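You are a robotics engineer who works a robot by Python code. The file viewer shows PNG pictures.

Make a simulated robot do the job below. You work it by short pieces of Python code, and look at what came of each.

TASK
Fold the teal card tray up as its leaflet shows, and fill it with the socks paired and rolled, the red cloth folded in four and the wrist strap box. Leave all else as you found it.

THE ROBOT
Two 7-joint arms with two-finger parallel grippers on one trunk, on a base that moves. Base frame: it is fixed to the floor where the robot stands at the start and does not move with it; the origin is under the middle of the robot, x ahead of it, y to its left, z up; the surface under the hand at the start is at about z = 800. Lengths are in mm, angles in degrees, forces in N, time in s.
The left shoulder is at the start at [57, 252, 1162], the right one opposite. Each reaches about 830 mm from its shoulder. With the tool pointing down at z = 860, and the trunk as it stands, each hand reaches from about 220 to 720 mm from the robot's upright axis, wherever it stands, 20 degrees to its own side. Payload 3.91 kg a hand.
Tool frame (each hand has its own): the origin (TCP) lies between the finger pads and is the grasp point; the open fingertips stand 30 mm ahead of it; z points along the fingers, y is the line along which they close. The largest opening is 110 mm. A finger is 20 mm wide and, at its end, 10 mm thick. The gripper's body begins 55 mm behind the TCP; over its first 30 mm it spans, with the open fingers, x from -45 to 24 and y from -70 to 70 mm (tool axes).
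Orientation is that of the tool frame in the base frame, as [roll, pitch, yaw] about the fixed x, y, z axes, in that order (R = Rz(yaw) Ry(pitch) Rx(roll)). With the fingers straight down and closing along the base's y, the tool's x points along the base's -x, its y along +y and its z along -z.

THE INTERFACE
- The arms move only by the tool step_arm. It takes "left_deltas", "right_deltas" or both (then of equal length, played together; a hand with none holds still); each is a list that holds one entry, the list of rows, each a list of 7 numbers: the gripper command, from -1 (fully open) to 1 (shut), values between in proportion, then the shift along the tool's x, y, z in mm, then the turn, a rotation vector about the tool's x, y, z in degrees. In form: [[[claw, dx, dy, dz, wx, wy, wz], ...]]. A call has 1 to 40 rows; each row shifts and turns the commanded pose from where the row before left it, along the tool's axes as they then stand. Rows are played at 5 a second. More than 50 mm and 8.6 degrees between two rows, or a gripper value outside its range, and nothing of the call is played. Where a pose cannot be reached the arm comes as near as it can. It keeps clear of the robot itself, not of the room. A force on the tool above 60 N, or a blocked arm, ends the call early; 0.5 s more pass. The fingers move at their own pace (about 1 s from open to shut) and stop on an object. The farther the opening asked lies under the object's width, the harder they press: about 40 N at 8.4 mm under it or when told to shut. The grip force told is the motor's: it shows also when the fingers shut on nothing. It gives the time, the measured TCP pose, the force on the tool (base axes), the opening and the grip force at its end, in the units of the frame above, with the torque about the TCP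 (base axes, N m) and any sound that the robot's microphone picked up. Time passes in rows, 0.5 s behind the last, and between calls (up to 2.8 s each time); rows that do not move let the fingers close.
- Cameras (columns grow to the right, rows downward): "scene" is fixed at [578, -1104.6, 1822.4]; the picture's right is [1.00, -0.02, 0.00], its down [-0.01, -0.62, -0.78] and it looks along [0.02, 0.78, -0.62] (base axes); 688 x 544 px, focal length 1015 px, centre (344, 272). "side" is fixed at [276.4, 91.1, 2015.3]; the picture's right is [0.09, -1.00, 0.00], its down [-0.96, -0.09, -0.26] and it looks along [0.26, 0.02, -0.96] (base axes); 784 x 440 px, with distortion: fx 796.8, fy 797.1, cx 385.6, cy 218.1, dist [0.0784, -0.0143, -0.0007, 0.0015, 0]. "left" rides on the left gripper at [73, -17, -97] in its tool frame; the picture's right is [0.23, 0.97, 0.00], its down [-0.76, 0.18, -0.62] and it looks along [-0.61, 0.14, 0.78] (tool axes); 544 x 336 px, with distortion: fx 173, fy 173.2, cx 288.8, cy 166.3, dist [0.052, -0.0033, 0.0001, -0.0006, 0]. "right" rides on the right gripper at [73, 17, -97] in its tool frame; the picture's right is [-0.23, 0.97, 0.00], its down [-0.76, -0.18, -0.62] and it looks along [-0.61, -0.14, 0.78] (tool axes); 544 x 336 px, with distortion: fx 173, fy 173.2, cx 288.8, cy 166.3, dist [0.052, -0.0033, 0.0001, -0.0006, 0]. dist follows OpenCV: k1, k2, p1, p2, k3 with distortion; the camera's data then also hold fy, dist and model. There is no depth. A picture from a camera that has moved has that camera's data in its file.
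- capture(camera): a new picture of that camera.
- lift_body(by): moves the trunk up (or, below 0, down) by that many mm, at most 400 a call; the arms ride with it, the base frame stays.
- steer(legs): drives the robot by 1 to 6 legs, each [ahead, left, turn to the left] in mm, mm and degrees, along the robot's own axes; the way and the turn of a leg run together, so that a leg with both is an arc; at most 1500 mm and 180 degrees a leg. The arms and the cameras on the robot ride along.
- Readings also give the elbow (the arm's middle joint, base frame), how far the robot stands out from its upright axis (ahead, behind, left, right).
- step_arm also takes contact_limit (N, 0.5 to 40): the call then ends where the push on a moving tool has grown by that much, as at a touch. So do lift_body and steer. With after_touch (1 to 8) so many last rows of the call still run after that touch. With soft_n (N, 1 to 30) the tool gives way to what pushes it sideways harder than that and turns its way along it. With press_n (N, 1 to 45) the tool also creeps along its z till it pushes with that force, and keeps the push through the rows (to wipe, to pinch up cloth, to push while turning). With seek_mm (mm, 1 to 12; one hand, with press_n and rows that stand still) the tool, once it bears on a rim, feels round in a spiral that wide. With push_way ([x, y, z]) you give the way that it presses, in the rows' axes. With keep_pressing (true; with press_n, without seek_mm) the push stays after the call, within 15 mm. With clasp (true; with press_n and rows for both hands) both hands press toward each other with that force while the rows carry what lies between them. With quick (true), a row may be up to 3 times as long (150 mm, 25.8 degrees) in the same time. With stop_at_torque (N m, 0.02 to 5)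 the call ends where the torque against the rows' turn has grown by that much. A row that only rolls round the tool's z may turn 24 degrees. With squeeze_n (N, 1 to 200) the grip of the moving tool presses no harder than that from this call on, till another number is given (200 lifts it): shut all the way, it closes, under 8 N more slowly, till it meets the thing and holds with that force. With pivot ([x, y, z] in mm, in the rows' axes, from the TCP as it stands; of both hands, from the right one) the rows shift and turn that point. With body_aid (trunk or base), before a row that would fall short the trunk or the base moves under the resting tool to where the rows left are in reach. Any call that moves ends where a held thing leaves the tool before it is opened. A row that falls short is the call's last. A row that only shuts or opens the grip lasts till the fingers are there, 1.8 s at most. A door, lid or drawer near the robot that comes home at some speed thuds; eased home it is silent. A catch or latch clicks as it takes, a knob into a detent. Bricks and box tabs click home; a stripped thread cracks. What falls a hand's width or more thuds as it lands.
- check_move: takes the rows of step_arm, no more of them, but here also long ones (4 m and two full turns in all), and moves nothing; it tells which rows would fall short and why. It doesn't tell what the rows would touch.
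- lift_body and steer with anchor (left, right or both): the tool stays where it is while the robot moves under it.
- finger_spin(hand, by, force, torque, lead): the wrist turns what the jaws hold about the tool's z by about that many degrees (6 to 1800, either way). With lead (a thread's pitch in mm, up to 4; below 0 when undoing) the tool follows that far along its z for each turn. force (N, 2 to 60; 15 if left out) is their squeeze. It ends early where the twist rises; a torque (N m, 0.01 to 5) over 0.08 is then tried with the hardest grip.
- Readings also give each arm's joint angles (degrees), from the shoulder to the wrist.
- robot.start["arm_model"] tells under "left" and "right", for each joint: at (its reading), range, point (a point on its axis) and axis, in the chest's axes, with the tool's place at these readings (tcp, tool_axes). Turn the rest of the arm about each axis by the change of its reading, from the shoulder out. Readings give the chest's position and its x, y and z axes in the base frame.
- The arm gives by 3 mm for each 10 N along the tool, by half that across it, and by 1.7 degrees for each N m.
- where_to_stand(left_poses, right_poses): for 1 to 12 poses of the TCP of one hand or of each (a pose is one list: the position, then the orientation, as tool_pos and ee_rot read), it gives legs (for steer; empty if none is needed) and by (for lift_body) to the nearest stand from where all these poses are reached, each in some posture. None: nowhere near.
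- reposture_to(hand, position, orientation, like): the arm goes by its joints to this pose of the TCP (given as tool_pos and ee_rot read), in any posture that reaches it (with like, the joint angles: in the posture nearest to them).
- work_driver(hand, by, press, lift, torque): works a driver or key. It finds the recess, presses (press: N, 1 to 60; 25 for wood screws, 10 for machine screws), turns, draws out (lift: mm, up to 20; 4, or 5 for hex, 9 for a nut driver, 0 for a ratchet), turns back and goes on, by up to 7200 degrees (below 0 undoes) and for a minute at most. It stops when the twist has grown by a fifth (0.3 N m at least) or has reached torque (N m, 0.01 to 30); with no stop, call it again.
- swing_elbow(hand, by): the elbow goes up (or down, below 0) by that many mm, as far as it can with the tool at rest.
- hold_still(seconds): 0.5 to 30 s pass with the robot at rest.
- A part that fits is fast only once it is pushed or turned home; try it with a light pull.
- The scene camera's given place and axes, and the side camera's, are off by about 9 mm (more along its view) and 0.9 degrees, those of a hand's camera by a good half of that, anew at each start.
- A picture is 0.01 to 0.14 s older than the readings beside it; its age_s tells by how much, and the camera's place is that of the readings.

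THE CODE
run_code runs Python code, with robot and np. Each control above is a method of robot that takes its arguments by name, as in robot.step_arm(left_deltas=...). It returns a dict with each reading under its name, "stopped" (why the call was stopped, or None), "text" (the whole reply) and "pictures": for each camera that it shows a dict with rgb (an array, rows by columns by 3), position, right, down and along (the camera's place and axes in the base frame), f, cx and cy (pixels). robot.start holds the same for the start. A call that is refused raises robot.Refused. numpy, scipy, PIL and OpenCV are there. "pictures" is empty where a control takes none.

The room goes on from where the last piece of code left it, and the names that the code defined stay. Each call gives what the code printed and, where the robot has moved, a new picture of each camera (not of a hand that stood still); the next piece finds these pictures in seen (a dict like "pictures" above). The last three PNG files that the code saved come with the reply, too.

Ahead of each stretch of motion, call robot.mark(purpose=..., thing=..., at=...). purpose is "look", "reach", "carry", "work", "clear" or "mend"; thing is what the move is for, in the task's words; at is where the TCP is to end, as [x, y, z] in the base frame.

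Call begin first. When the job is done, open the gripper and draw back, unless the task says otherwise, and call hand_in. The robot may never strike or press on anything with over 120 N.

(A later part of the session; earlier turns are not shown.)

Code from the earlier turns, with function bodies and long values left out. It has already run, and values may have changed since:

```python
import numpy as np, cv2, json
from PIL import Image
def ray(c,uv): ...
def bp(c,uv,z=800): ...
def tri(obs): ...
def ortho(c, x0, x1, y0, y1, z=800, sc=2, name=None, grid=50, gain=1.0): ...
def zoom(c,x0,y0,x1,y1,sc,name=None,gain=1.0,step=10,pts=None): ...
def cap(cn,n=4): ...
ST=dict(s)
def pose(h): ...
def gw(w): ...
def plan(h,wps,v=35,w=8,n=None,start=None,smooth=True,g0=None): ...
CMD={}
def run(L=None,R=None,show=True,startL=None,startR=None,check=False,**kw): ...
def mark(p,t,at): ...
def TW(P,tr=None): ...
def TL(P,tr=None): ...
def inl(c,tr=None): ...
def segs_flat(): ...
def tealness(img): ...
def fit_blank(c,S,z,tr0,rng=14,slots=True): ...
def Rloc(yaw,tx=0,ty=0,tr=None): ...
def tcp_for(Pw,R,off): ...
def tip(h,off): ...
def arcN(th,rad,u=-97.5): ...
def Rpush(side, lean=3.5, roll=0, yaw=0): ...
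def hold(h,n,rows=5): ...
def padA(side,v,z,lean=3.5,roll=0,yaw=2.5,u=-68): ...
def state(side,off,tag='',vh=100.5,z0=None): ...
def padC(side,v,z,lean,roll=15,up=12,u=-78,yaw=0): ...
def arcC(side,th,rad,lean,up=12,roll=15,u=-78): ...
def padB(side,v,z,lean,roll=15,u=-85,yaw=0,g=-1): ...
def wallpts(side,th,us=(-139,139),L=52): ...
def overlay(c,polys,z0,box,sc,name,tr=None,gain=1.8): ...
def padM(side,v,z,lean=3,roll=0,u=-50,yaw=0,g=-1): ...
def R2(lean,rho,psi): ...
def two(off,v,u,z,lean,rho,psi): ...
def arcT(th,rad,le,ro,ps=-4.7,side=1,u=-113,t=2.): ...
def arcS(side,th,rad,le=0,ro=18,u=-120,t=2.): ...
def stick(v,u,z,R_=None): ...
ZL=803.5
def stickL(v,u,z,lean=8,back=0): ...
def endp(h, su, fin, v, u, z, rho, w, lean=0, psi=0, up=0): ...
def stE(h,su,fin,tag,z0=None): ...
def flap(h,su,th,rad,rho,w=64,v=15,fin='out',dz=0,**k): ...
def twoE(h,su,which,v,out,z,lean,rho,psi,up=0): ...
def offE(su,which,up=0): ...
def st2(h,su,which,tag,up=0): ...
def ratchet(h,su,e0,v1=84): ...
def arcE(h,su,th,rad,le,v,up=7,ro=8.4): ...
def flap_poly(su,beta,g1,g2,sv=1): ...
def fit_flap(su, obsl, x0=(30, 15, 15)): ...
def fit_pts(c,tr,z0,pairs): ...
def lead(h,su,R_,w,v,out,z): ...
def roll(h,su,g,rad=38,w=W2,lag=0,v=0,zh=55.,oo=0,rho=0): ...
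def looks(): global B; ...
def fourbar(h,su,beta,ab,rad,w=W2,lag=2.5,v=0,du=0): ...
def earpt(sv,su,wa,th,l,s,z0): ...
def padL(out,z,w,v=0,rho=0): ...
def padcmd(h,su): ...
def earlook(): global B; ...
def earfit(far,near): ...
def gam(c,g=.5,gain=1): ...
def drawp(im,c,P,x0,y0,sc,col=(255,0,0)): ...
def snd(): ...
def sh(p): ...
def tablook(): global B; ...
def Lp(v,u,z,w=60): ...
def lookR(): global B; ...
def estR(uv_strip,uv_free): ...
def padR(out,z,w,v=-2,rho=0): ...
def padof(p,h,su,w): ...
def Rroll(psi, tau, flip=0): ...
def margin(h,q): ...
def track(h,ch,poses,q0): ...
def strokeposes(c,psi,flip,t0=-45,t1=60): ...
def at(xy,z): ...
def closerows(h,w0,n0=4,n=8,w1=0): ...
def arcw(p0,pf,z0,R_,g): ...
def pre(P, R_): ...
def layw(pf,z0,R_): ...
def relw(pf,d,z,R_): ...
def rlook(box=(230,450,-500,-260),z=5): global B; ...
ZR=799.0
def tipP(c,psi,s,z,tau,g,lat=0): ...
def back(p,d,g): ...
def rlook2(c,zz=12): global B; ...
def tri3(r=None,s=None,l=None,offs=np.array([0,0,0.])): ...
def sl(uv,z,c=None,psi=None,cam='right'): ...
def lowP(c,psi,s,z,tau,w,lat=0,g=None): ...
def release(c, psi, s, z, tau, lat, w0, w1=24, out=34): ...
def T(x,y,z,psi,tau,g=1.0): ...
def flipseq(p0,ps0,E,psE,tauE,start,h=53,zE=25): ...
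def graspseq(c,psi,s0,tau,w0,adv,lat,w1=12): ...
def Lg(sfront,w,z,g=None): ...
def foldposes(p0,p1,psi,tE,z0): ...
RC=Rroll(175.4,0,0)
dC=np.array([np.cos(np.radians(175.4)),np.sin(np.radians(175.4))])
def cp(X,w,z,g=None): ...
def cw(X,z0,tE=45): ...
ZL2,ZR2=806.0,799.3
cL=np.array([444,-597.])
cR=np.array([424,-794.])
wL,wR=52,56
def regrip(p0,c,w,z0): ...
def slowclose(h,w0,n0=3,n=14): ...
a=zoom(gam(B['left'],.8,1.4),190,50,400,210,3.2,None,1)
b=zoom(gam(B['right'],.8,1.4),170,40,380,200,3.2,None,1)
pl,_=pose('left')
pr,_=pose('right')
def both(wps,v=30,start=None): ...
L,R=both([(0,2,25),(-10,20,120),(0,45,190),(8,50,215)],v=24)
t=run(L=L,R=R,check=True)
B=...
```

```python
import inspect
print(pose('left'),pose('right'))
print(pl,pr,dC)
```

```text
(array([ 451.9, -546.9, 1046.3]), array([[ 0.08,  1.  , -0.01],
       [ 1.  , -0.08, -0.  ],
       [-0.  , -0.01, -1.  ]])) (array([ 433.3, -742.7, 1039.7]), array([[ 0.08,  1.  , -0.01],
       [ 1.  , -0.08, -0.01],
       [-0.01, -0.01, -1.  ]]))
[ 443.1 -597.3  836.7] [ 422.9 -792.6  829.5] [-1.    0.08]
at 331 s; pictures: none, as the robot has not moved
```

```python
cl=cap('left'); cr=cap('right')
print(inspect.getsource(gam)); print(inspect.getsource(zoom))
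Image.fromarray(cv2.resize(cl['rgb'],None,fx=2,fy=2,interpolation=cv2.INTER_CUBIC)).save('l.png')
Image.fromarray(cv2.resize(cr['rgb'],None,fx=2,fy=2,interpolation=cv2.INTER_CUBIC)).save('r.png')
cs=cap('side'); Image.fromarray(cv2.resize(cs['rgb'],None,fx=1.5,fy=1.5,interpolation=cv2.INTER_CUBIC)).save('s.png')
print(ST)
```

```text
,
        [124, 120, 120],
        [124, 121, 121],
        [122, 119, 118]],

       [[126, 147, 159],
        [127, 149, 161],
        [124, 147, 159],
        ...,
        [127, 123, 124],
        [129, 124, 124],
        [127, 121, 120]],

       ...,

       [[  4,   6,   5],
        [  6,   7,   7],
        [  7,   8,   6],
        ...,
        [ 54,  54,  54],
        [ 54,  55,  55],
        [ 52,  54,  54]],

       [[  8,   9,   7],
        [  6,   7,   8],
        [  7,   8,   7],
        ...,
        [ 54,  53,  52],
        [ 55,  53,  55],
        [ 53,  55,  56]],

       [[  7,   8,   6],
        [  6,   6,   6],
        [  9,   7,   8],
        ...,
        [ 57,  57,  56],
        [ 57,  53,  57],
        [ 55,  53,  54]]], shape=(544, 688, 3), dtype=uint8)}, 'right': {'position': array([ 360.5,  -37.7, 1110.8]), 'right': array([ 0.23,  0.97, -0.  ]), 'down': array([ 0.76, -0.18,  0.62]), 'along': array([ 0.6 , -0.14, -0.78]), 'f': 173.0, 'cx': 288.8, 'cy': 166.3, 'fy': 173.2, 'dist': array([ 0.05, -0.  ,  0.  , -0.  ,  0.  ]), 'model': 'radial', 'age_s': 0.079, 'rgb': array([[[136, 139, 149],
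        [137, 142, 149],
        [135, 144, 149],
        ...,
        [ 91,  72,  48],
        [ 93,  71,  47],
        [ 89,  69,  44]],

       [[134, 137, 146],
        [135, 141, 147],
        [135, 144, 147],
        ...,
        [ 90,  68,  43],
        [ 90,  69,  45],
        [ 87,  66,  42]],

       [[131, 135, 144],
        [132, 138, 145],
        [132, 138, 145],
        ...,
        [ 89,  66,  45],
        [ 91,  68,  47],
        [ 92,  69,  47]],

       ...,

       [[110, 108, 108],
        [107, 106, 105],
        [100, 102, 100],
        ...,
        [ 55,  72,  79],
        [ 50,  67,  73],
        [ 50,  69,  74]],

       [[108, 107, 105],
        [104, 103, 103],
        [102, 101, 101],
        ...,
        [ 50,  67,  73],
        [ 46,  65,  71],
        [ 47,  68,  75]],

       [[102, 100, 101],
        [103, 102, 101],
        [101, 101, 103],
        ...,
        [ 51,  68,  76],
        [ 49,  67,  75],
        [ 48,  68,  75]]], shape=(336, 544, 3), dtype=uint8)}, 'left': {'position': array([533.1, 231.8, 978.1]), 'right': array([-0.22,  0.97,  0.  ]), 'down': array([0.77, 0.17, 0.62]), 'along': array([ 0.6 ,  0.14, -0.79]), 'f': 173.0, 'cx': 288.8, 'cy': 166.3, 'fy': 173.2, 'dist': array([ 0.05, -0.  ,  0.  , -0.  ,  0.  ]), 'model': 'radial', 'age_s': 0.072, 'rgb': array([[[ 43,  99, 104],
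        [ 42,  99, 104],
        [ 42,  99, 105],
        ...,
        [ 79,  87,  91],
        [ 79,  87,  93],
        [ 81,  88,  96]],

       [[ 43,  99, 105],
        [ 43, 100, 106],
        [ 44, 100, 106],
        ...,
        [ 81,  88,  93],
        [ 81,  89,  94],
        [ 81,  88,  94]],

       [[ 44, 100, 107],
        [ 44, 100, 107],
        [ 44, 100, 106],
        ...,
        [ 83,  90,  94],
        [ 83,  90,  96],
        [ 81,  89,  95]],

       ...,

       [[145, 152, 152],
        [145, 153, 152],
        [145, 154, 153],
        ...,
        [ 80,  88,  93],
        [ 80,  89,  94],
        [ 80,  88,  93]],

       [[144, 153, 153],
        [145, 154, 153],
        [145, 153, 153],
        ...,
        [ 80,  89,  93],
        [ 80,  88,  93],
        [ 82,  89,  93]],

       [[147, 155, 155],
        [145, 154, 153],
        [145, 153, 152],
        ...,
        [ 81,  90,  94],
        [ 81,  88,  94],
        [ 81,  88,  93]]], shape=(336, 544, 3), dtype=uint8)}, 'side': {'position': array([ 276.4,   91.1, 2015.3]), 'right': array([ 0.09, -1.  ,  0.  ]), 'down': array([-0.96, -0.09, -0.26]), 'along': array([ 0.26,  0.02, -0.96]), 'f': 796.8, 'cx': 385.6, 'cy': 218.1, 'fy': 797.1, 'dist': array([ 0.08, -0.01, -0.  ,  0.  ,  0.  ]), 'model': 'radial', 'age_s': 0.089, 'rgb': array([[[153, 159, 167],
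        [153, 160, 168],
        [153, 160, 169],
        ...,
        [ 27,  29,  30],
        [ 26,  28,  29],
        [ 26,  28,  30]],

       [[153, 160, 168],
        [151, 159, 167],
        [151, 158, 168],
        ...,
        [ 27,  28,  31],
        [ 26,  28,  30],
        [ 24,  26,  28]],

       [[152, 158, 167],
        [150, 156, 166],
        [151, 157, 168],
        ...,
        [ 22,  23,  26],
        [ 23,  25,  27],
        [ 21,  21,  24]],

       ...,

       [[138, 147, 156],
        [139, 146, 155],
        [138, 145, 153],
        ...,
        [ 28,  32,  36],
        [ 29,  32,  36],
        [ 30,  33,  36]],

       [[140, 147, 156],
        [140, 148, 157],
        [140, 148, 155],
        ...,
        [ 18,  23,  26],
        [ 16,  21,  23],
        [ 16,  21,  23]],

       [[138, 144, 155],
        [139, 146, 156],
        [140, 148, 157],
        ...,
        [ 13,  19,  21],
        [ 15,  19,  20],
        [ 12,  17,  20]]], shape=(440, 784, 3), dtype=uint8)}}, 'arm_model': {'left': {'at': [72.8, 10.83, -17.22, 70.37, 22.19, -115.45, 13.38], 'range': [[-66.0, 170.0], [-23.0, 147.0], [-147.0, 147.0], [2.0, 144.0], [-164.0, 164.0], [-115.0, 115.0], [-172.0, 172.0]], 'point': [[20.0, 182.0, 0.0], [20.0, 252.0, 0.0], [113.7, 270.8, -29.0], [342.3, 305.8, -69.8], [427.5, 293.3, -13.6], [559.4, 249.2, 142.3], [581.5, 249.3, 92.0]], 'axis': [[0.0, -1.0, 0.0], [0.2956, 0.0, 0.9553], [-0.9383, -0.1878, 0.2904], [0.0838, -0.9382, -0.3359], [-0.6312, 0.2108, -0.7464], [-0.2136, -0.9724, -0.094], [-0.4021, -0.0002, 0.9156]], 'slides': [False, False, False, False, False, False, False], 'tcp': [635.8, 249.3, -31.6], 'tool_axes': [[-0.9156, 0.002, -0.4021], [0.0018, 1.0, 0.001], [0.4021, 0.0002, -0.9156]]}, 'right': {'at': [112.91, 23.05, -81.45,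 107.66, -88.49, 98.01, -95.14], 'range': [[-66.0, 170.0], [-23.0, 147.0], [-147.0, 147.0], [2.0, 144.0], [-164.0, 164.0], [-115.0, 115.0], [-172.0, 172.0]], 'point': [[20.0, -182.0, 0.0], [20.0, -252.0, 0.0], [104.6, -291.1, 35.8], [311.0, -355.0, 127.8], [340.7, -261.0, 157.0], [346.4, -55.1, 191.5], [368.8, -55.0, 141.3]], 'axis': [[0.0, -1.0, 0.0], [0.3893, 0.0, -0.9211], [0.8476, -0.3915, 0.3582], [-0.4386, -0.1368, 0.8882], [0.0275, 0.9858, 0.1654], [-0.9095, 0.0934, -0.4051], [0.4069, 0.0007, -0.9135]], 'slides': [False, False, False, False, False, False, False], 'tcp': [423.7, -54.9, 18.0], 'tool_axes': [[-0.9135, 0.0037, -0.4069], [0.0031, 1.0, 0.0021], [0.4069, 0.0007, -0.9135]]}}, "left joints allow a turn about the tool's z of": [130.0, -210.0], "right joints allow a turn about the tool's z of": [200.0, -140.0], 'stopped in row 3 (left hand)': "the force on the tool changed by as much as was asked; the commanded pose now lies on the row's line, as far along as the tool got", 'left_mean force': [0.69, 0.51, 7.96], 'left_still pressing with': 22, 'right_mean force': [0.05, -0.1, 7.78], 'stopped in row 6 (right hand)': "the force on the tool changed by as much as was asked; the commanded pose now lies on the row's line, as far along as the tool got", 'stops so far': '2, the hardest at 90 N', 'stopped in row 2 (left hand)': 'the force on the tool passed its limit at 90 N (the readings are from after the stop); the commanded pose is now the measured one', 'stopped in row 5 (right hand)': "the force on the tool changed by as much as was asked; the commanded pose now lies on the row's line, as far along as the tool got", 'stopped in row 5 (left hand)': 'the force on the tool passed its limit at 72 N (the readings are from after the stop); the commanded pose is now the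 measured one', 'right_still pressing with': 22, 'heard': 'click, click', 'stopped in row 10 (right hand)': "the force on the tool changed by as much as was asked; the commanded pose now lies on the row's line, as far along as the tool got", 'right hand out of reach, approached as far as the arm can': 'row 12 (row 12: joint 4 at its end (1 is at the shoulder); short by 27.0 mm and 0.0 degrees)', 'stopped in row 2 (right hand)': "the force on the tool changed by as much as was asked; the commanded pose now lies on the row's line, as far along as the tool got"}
at 332 s; pictures: l.png, r.png, s.png
```

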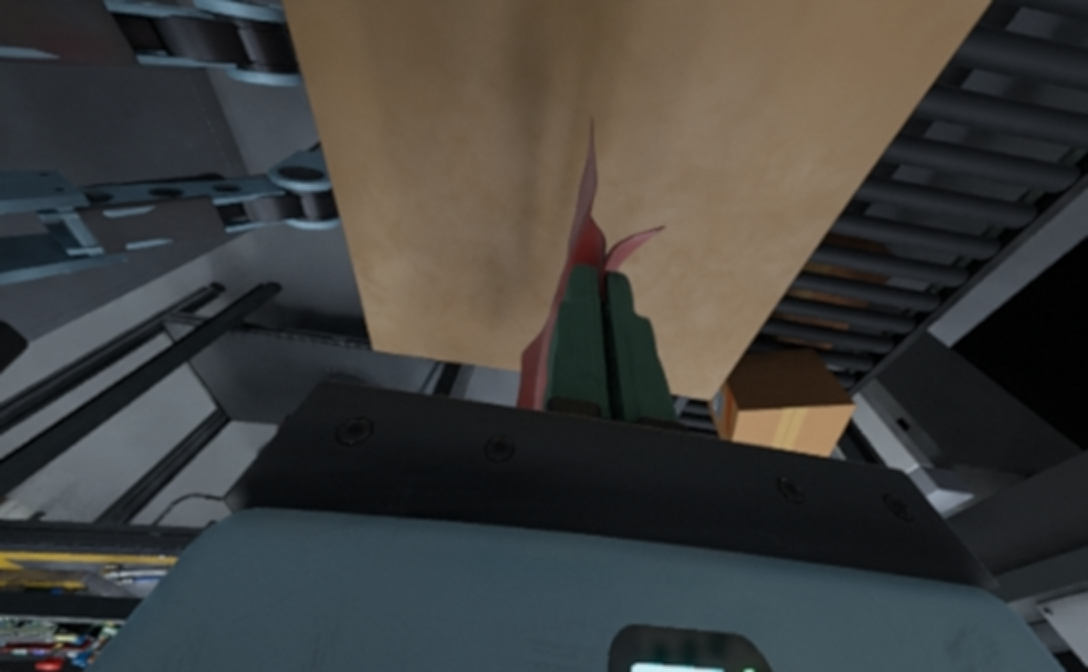

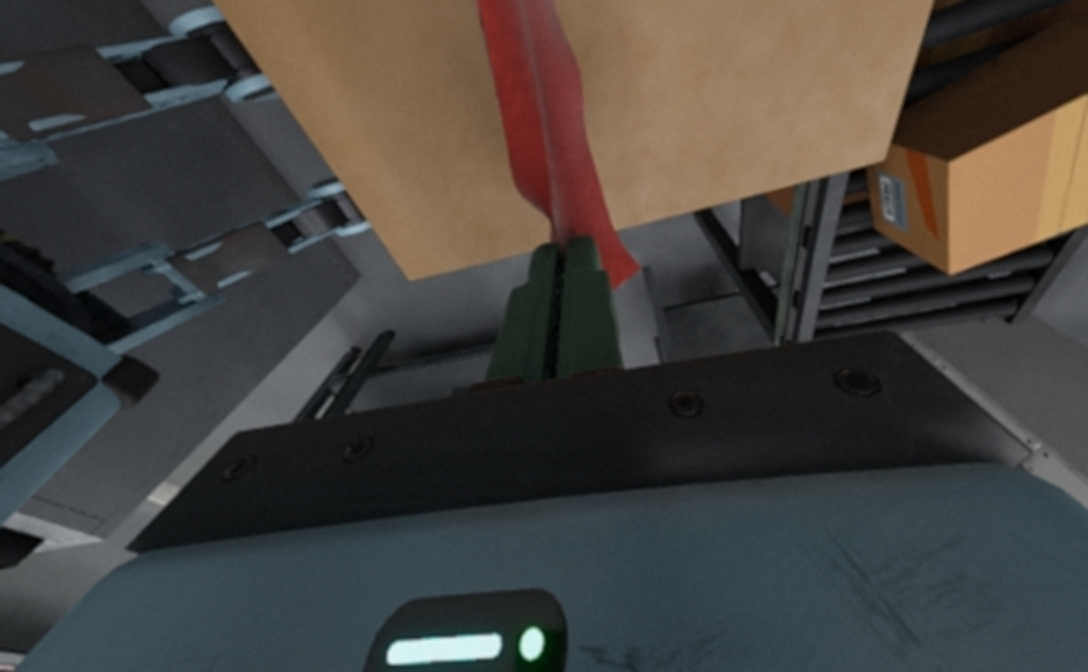

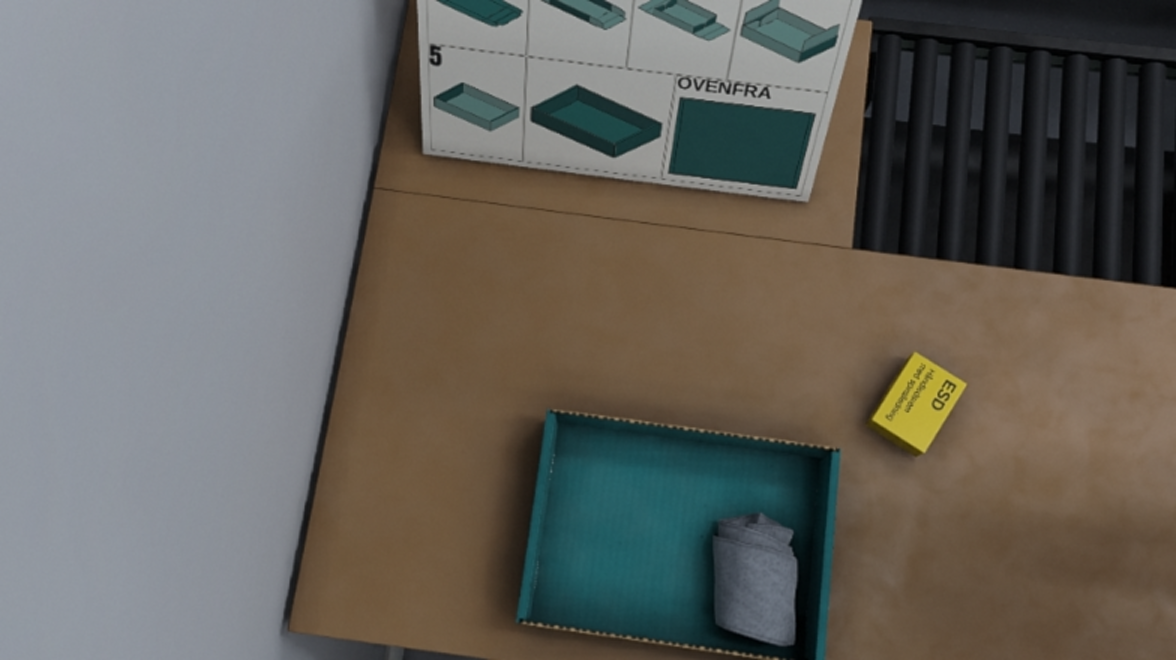

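```python
print(CMD['left'][0],CMD['right'][0])
o=np.array([8,50.])
w1=[(*(o+dC*28),196),(*(o+dC*70),160),(*(o+dC*140),78)]
L,R=both(w1,v=24,start=True)
print(len(L),L[-1][0],R[-1][0])
print(run(L,R,check=True,startL=CMD['left'],startR=CMD['right']))
# where is the bottom edge?
for c,px,y in((cl,(295.5,58),-520),(cr,(258,93),-770),(cr,(310,143),-770),(cr,(320,134),-770),(cl,(332,113),-520)):
    for z in (810,830,1000): print(px,z,np.round(bp(c,px,z),1))
```

```text
[ 451.1 -547.3 1051. ] [ 430.9 -742.6 1044.3]
9 [ 311.55 -536.07  914.  ] [ 291.35 -731.37  907.3 ]
every row is in reach
(295.5, 58) 810 [[ 448.3 -515.1  810. ]]
(295.5, 58) 830 [[ 447.5 -512.7  830. ]]
(295.5, 58) 1000 [[ 440.8 -492.1 1000. ]]
(258, 93) 810 [[ 372.3 -758.7  810. ]]
(258, 93) 830 [[ 377.6 -753.9  830. ]]
(258, 93) 1000 [[ 423.1 -713.1 1000. ]]
(310, 143) 810 [[ 437.1 -887.8  810. ]]
(310, 143) 830 [[ 438.5 -875.   830. ]]
(310, 143) 1000 [[ 449.7 -766.1 1000. ]]
(320, 134) 810 [[ 462.  -872.6  810. ]]
(320, 134) 830 [[ 461.8 -860.7  830. ]]
(320, 134) 1000 [[ 459.9 -759.8 1000. ]]
(332, 113) 810 [[ 534.  -592.6  810. ]]
(332, 113) 830 [[ 528.  -585.5  830. ]]
(332, 113) 1000 [[ 477.1 -525.  1000. ]]
at 332 s; pictures: scene, side
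```

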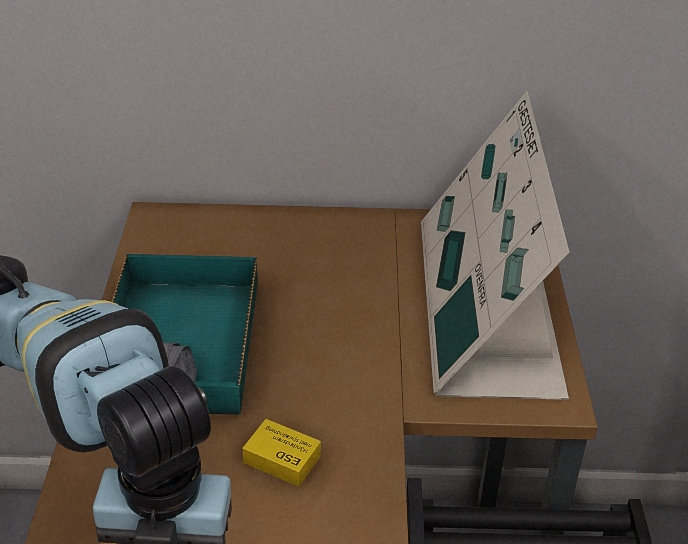

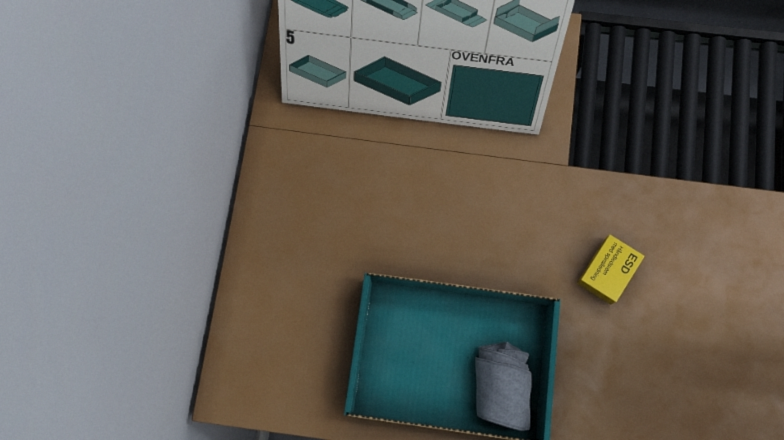

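```python
zoom(cl,230,40,350,215,6,'l.png',1.4,10)
zoom(cr,220,0,340,160,6,'r.png',1.4,10)
```

```text
at 332 s; pictures: l.png, r.png
```

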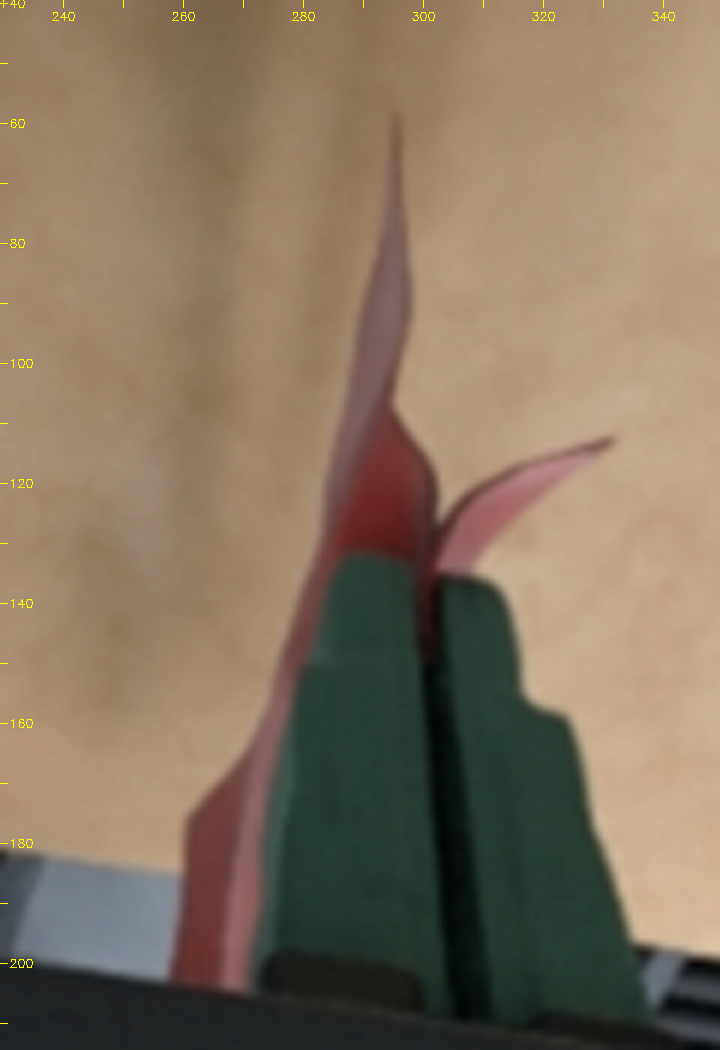

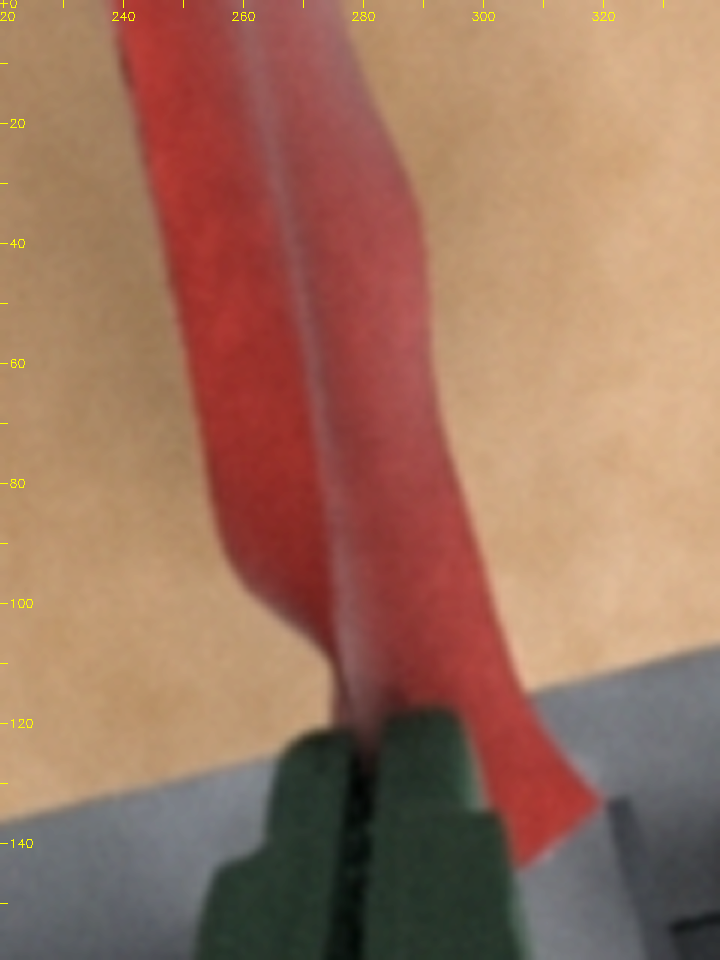

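```python
for a,b in(((261,176),(258,95)),((261,176),(275,109)),((271,164),(258,95)),((260,190),(258,95))):
    print(a,b,tri([(cl,a),(cr,b)]))
for z in (806,850,900,950,980,1000):
    print(z,np.round(bp(cl,(261,176),z),0),np.round(bp(cl,(271,164),z),0),np.round(bp(cr,(258,95),z),0),np.round(bp(cr,(238,0),z),0),np.round(bp(cr,(275,109),z),0))
print(cl['position'],cr['position'])
```

```text
(261, 176) (258, 95) (array([ 396.63, -746.32,  854.18]), [np.float64(13.758340705531113), np.float64(13.758340705531078)])
(261, 176) (275, 109) (array([ 396.19, -797.54,  794.79]), [np.float64(8.393992870954825), np.float64(8.393992870954863)])
(271, 164) (258, 95) (array([ 402.57, -744.26,  824.76]), [np.float64(29.23905706333713), np.float64(29.23905706333711)])
(260, 190) (258, 95) (array([ 405.31, -736.05,  903.04]), [np.float64(9.077551302186228), np.float64(9.07755130218642)])
806 [[ 405. -783.  806.]] [[ 427. -740.  806.]] [[ 370. -763.  806.]] [[ 395. -645.  806.]] [[ 390. -796.  806.]]
850 [[ 409. -743.  850.]] [[ 428. -705.  850.]] [[ 382. -752.  850.]] [[ 404. -650.  850.]] [[ 399. -781.  850.]]
900 [[ 414. -697.  900.]] [[ 430. -665.  900.]] [[ 395. -739.  900.]] [[ 413. -656.  900.]] [[ 410. -763.  900.]]
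950 [[ 418. -650.  950.]] [[ 431. -626.  950.]] [[ 409. -727.  950.]] [[ 423. -661.  950.]] [[ 420. -745.  950.]]
980 [[ 421. -623.  980.]] [[ 432. -602.  980.]] [[ 417. -719.  980.]] [[ 429. -664.  980.]] [[ 427. -735.  980.]]
1000 [[ 423. -604. 1000.]] [[ 432. -586. 1000.]] [[ 422. -714. 1000.]] [[ 433. -667. 1000.]] [[ 431. -728. 1000.]]
[ 435.23 -475.2  1139.71] [ 458.42 -681.3  1132.32]
at 332 s; pictures: none, as the robot has not moved
```

```python
w1=[(*(o+dC*40),205),(*(o+dC*85),166),(*(o+dC*150),82)]
L,R=both(w1,v=22,start=True)
t=run(L,R,check=True,startL=CMD['left'],startR=CMD['right']); print(len(L),t)
if t.startswith('every row'):
    mark('work','red cloth',L[-1][0])
    run(L,R,startL=CMD['left'],startR=CMD['right'])
    cl=cap('left'); cr=cap('right')
    a=ortho(cl,230,480,-800,-480,ZL2+1,2,None,50,1.2); b=ortho(cr,230,480,-800,-480,ZR2+1,2,None,50,1.2)
    Image.fromarray(np.hstack([a,b])).save('o.png')
```

```text
10 every row is in reach
t 334.3 stopped: None
  l [301.2, -535.0, 914.7] [-179.7, 0.0, 85.3] F [0.2, -1.5, 0.1] T [-0.1, 0.05, 0.0] w 2.3 24.2 el [203.9, -242.8, 1095.1]
  r [281.8, -730.5, 907.9] [-179.7, 0.2, 85.3] F [0.0, 1.6, 0.0] T [0.08, -0.02, 0.01] w 2.1 23.8 el [228.0, -1033.0, 1123.1]
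  extra {"left joints allow a turn about the tool's z of": [150.0, -190.0], "right joints allow a turn about the tool's z of": [170.0, -170.0], 'stops so far': '2, the hardest at 90 N'}
at 334 s; pictures: scene, right, left, side, o.png
```

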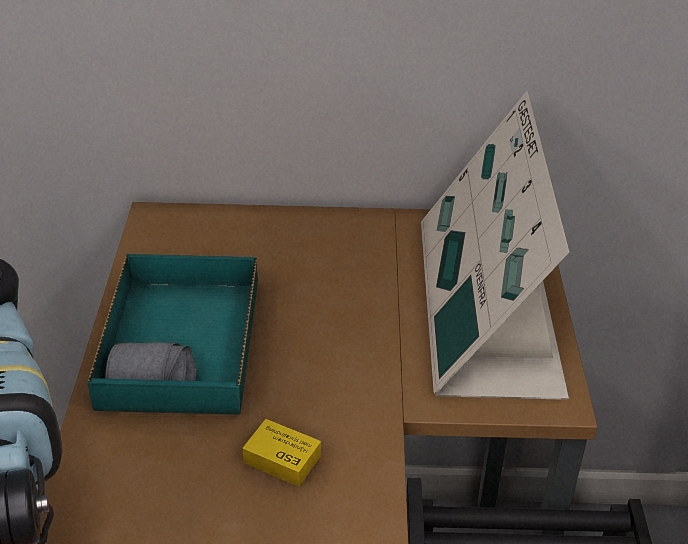

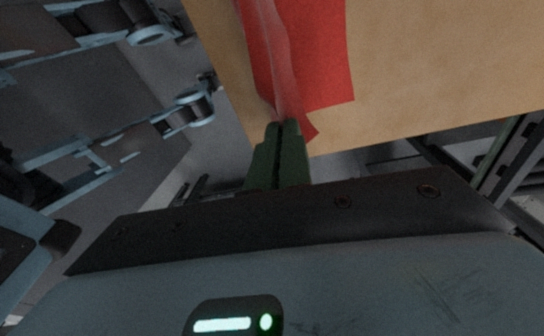

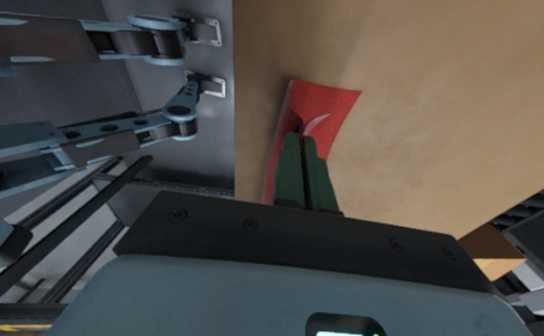

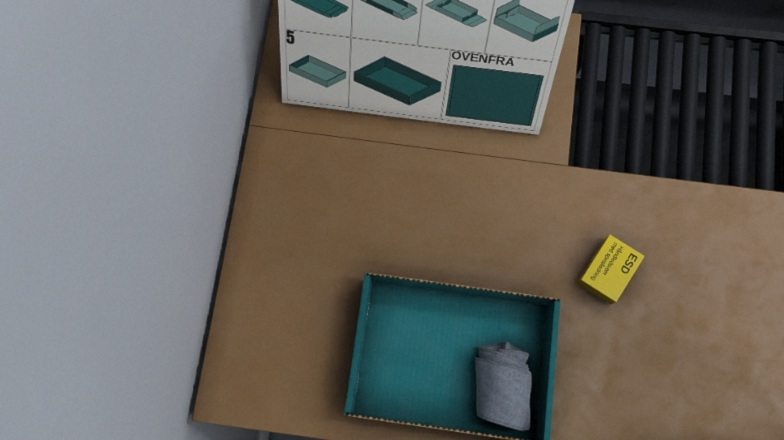

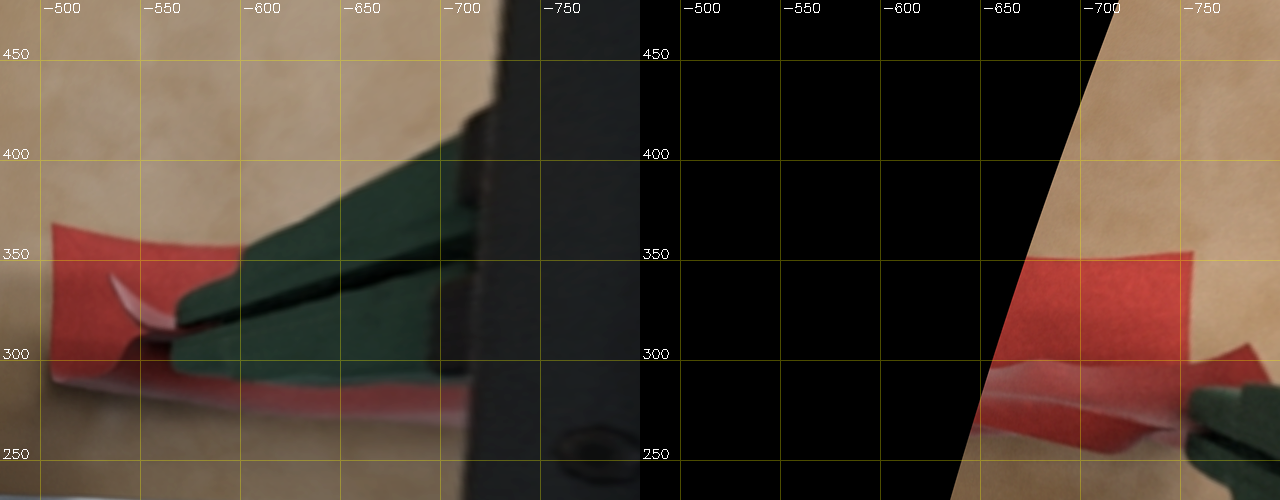

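```python
zoom(cl,250,60,380,210,6,'l.png',1.4,10)
zoom(cr,230,0,370,160,6,'r.png',1.4,10)
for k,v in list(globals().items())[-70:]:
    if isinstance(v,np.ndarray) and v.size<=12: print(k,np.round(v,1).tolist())
```

```text
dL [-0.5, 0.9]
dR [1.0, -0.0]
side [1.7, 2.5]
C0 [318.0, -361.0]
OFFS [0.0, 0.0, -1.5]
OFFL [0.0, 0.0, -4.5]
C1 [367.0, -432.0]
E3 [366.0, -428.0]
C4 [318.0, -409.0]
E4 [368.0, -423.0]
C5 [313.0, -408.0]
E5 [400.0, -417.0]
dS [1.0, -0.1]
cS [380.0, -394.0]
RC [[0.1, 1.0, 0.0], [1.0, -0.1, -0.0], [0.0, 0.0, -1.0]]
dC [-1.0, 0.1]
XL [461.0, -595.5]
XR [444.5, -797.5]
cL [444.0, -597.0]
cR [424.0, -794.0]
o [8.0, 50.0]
at 334 s; pictures: l.png, r.png
```

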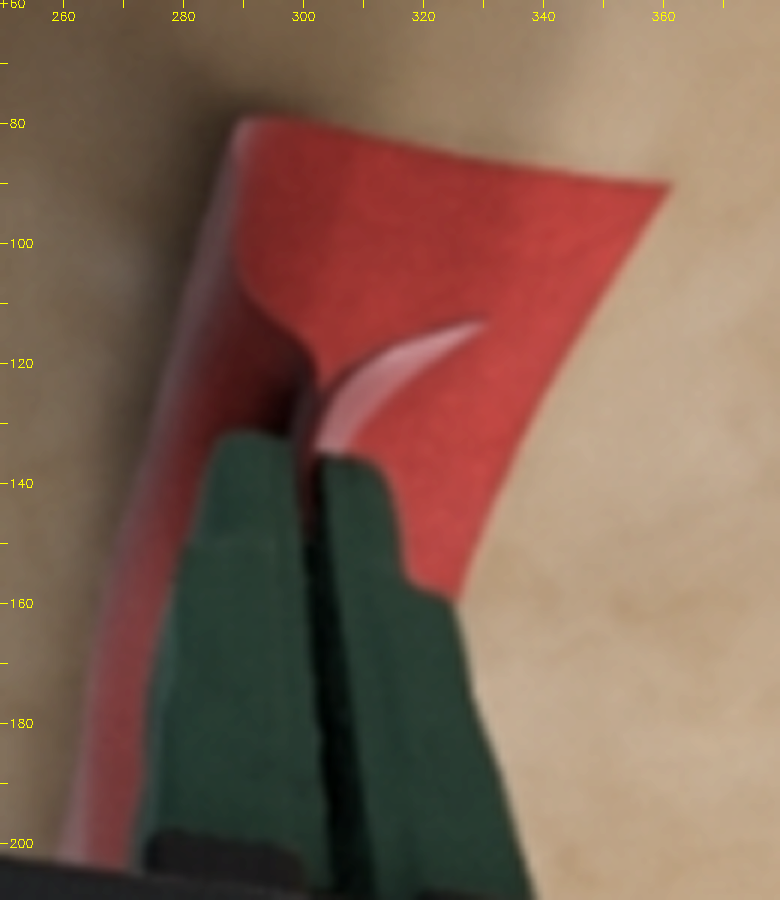

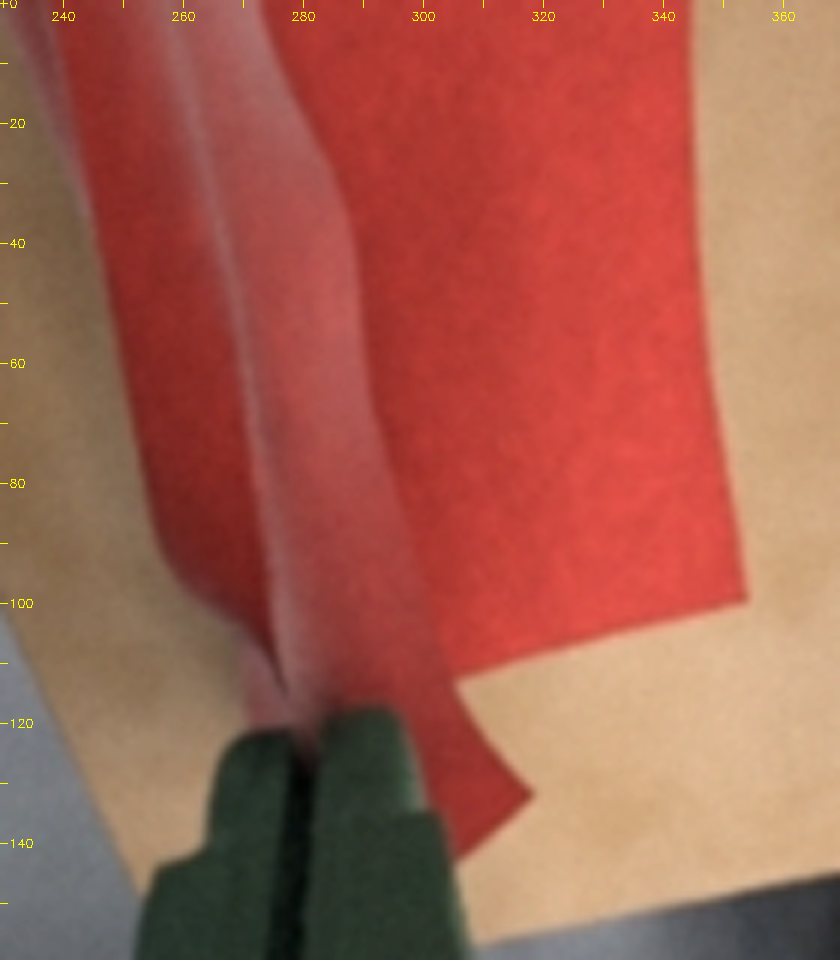

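```python
pts=[(361.5,90),(330,86),(305,81),(291,79),(288,90),(288.5,100),(291,109),(299,116),(302.5,123),(300,135),(300,148),(301,135),(304,124),(312,117),(322,114),(331,112.5)]
for y0_ in (-506,-510,-514):
    out=[]
    for p in pts:
        v=ray(cl,p)[0]; c0=cl['position']; t=(y0_-c0[1])/v[1]; out.append(c0+t*v)
    out=np.array(out); s=np.r_[0,np.cumsum(np.linalg.norm(np.diff(out,axis=0),axis=1))]
    print(y0_); print(np.round(np.c_[out[:,0],out[:,2]-ZL2,s],0).T)
print(np.round(bp(cl,pts[:4],ZL2+1),1))
print(np.round(bp(cr,[(354,99.5),(305,112),(345,0),(347,55)],ZR2+1),1))
```

```text
-506
[[369. 333. 306. 291. 288. 289. 291. 296. 297. 295. 295. 296. 298. 304. 312. 320.]
 [ -1.   3.  -1.   1.  42.  68.  85.  95. 105. 120. 133. 120. 106.  94.  86.  81.]
 [  0.  36.  63.  79. 120. 146. 163. 175. 184. 200. 213. 225. 240. 253. 265. 274.]]
-510
[[377. 338. 308. 292. 289. 289. 291. 297. 299. 296. 296. 297. 300. 306. 315. 323.]
 [-20. -16. -20. -18.  27.  55.  75.  85.  96. 113. 127. 113.  97.  84.  75.  69.]
 [  0.  40.  69.  86. 131. 160. 179. 191. 202. 219. 233. 247. 262. 277. 289. 299.]]
-514
[[385. 342. 310. 292. 289. 290. 292. 298. 300. 297. 297. 298. 301. 308. 318. 326.]
 [-39. -34. -39. -37.  12.  43.  64.  75.  87. 105. 120. 105.  88.  74.  64.  58.]
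 [  0.  43.  75.  93. 143. 173. 194. 207. 219. 237. 252. 268. 285. 301. 314. 325.]]
[[ 368.2 -505.6  807. ]
 [ 333.4 -506.4  807. ]
 [ 305.9 -505.6  807. ]
 [ 291.  -506.   807. ]]
[[ 354.1 -756.3  800.3]
 [ 298.3 -753.3  800.3]
 [ 351.9 -673.4  800.3]
 [ 350.4 -711.5  800.3]]
at 334 s; pictures: none, as the robot has not moved
```

```python
pL=CMD['left'][0].copy(); pR=CMD['right'][0].copy(); print(pL,pR)
eL,eR=362.,353.
wl=[(at([eL-86,pL[1]+1],ZL2+30+60),RC,1.0),(at([eL-78,pL[1]+1],ZL2+30+42),RC,1.0),(at([eL-55,pL[1]],ZL2+30+28),RC,1.0)]
wr=[(at([eR-92,pR[1]+1],ZR2+30+60),RC,1.0),(at([eR-82,pR[1]+1],ZR2+30+42),RC,1.0),(at([eR-56,pR[1]+1.5],ZR2+30+28),RC,1.0)]
L=plan('left',wl,v=12,start=CMD['left']); R=plan('right',wr,n=len(L),start=CMD['right'])
print([round(float(np.linalg.norm(a[0][:2]-b[0][:2])),1) for a,b in zip(L,R)],np.linalg.norm(pL[:2]-pR[:2]))
t=run(L,R,check=True,startL=CMD['left'],startR=CMD['right']); print(len(L),t)
if t.startswith('every row'):
    mark('work','red cloth',L[-1][0])
    run(L,R,startL=CMD['left'],startR=CMD['right'])
    cl=cap('left'); cr=cap('right')
    a=ortho(cl,220,420,-700,-480,ZL2+1,3,None,25,1.3); b=ortho(cr,220,420,-820,-640,ZR2+1,3,None,25,1.3)
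    Image.fromarray(np.hstack([a,b])).save('o.png')
```

```text
[ 301.58 -535.27  918.  ] [ 281.38 -730.57  911.3 ]
[196.2, 196.1, 195.7, 195.7, 195.3, 194.7, 194.1] 196.34187021621258
7 every row is in reach
t 336.8 stopped: None
  l [307.0, -535.1, 859.6] [-179.7, -0.2, 85.3] F [1.0, -0.3, -0.3] T [-0.06, 0.14, 0.01] w 2.3 23.9 el [198.9, -247.8, 1072.9]
  r [297.1, -730.0, 853.8] [-179.7, 0.4, 85.3] F [0.0, 0.0, 0.1] T [0.07, 0.01, 0.02] w 2.1 24.9 el [225.0, -1024.1, 1095.8]
  extra {"left joints allow a turn about the tool's z of": [150.0, -200.0], "right joints allow a turn about the tool's z of": [180.0, -170.0], 'stops so far': '2, the hardest at 90 N'}
at 337 s; pictures: scene, right, left, side, o.png
```

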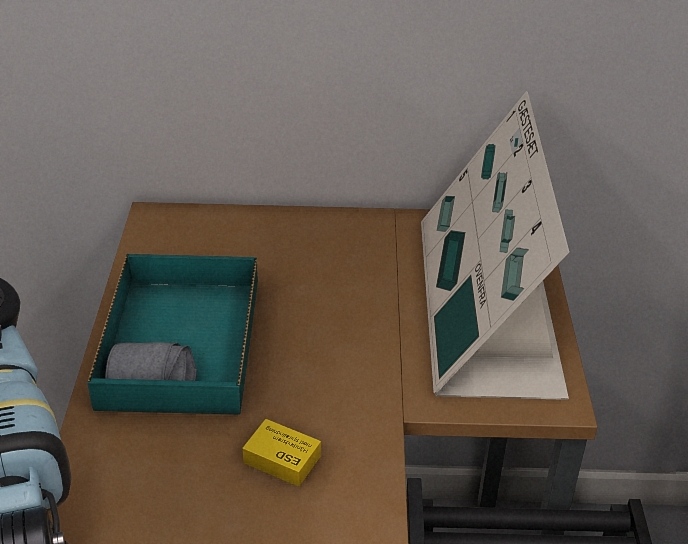

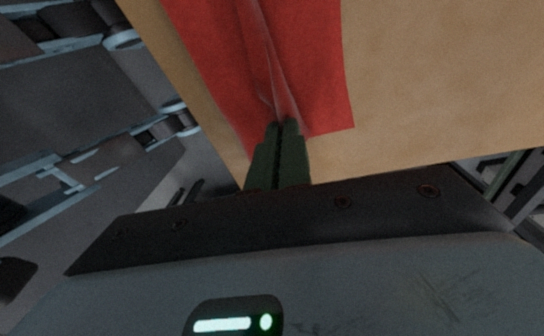

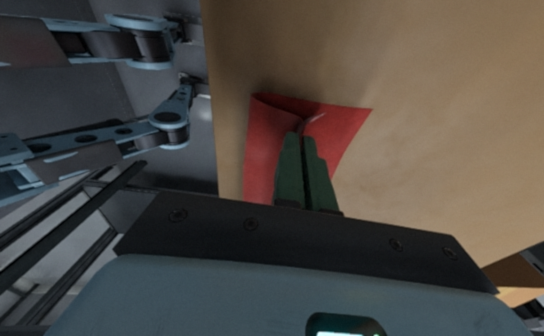

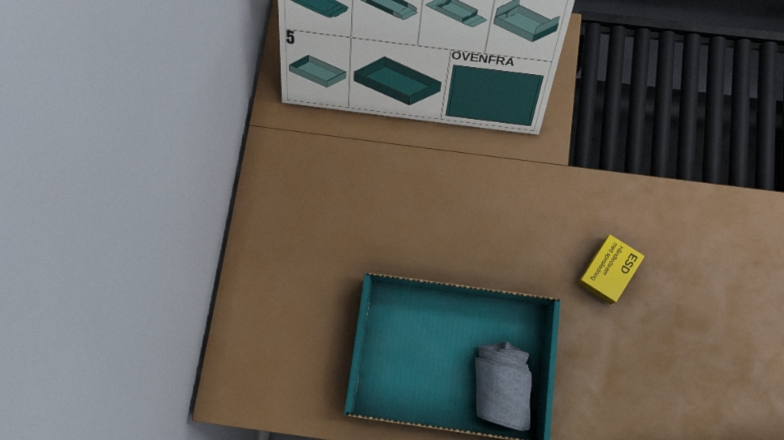

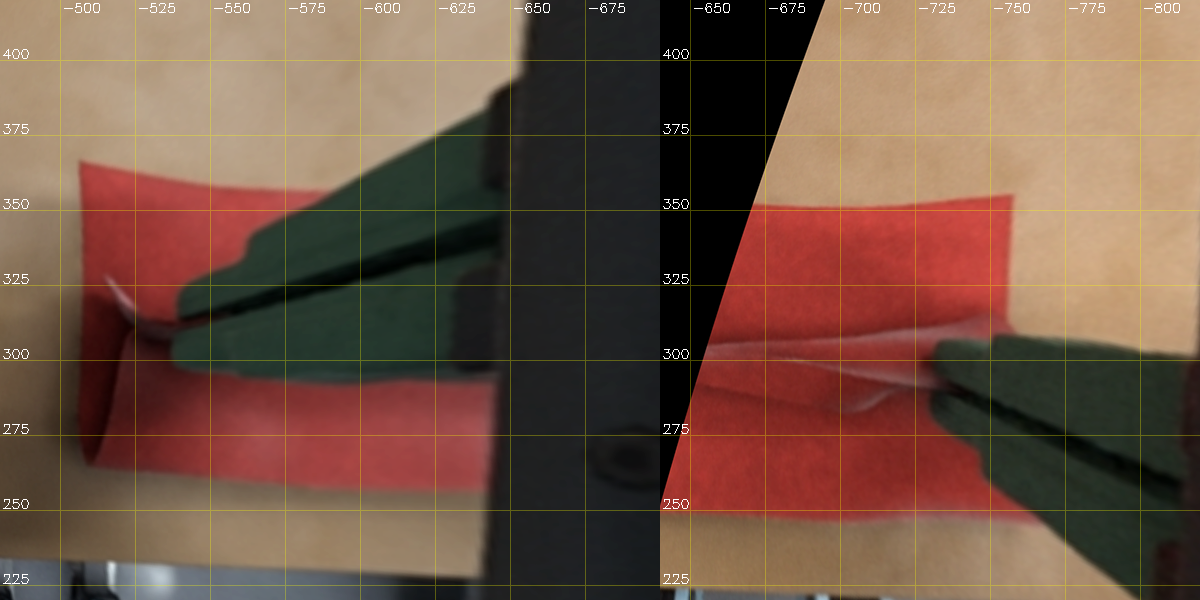

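```python
zoom(cl,235,75,385,210,6,'l.png',1.6,10)
zoom(cr,150,0,370,170,5,'r.png',1.6,10)
print(cl['position'],cr['position'])
```

```text
[ 289.55 -463.58  952.86] [ 322.22 -669.19  946.39]
at 337 s; pictures: l.png, r.png
```

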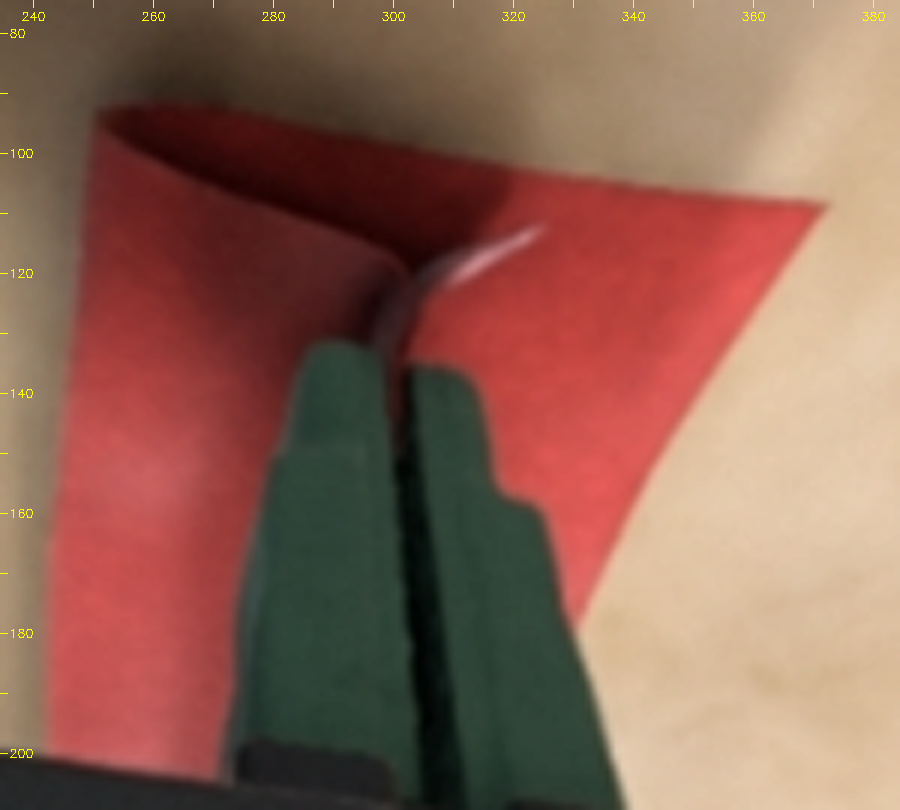

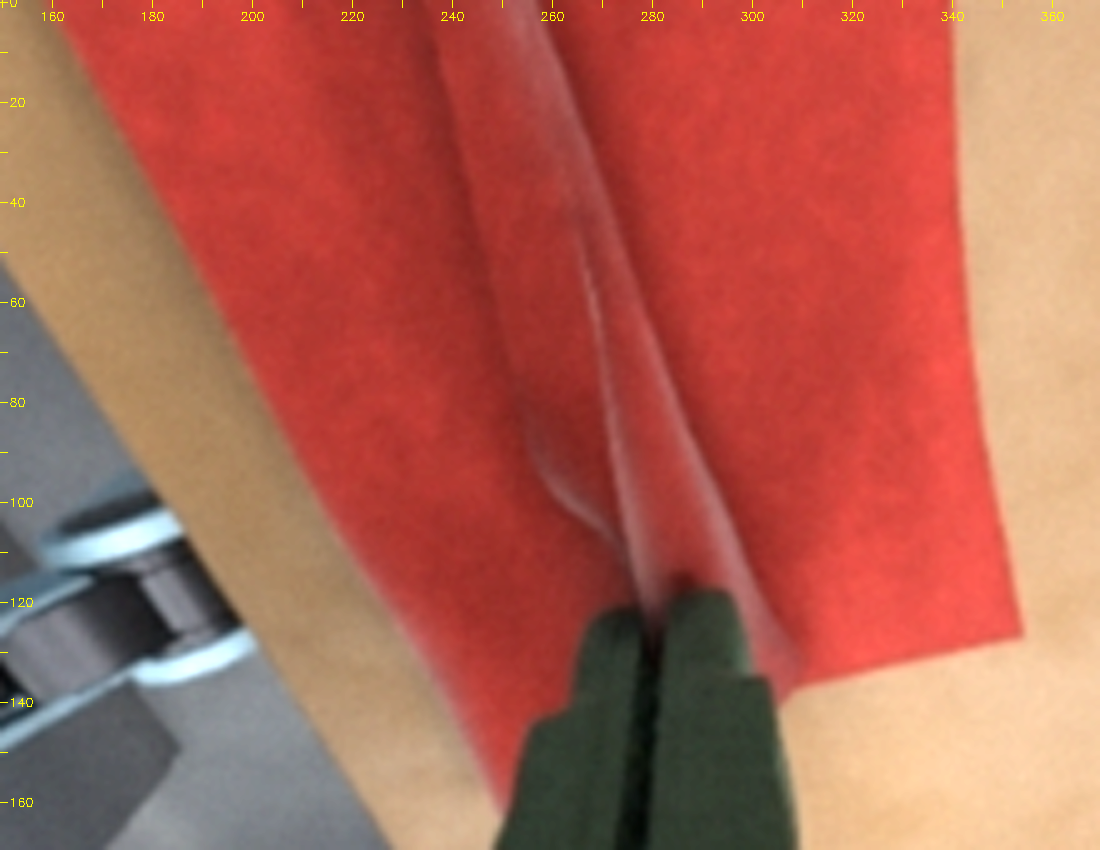

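```python
pL=CMD['left'][0].copy(); pR=CMD['right'][0].copy()
eL,eR=360.,352.5
wl=[(at([eL-52,pL[1]+1.5],ZL2+30+49),RC,1.0),(at([eL-58,pL[1]+1.5],ZL2+30+33),RC,1.0),(at([eL-83,pL[1]+2.5],ZL2+30+11),RC,1.0)]
wr=[(at([eR-52,pR[1]-.5],ZR2+30+49),RC,1.0),(at([eR-56,pR[1]-.5],ZR2+30+33),RC,1.0),(at([eR-78,pR[1]+1],ZR2+30+11),RC,1.0)]
L=plan('left',wl[:1],n=3,start=CMD['left']); R=plan('right',wr[:1],n=3,start=CMD['right'])
L2=plan('left',wl[1:],n=6,start=L[-1][:2]); R2=plan('right',wr[1:],n=6,start=R[-1][:2])
L=L+[L[-1]]+L2; R=R+[R[-1]]+R2
print([round(float(np.linalg.norm(a[0][:2]-b[0][:2])),1) for a,b in zip(L,R)])
t=run(L,R,check=True,startL=CMD['left'],startR=CMD['right']); print(len(L),t)
if t.startswith('every row'):
    mark('work','red cloth',L[-1][0])
    run(L,R,startL=CMD['left'],startR=CMD['right'])
    cl=cap('left'); cr=cap('right')
    a=ortho(cl,220,420,-700,-480,ZL2+1,3,None,25,1.3); b=ortho(cr,220,420,-820,-640,ZR2+1,3,None,25,1.3)
    Image.fromarray(np.hstack([a,b])).save('o.png')
    zoom(cl,215,75,400,210,5,'l.png',1.6,10)
    zoom(cr,150,0,400,180,4,'r.png',1.6,10)
```

```text
[194.7, 195.3, 195.9, 195.9, 195.9, 195.9, 195.7, 195.6, 195.5, 195.3]
10 every row is in reach
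t 339.2 stopped: None
  l [276.1, -533.0, 843.5] [-179.8, -0.2, 85.3] F [0.5, -1.4, 0.3] T [-0.06, 0.07, 0.0] w 2.3 23.7 el [190.0, -238.9, 1064.0]
  r [274.5, -729.6, 836.9] [-179.7, 0.3, 85.3] F [-0.1, 1.4, 0.4] T [0.07, -0.02, 0.01] w 2.1 24.6 el [222.0, -1027.0, 1083.0]
  extra {"left joints allow a turn about the tool's z of": [160.0, -200.0], "right joints allow a turn about the tool's z of": [190.0, -170.0], 'stops so far': '2, the hardest at 90 N'}
at 339 s; pictures: scene, right, left, side, o.png, l.png, r.png
```

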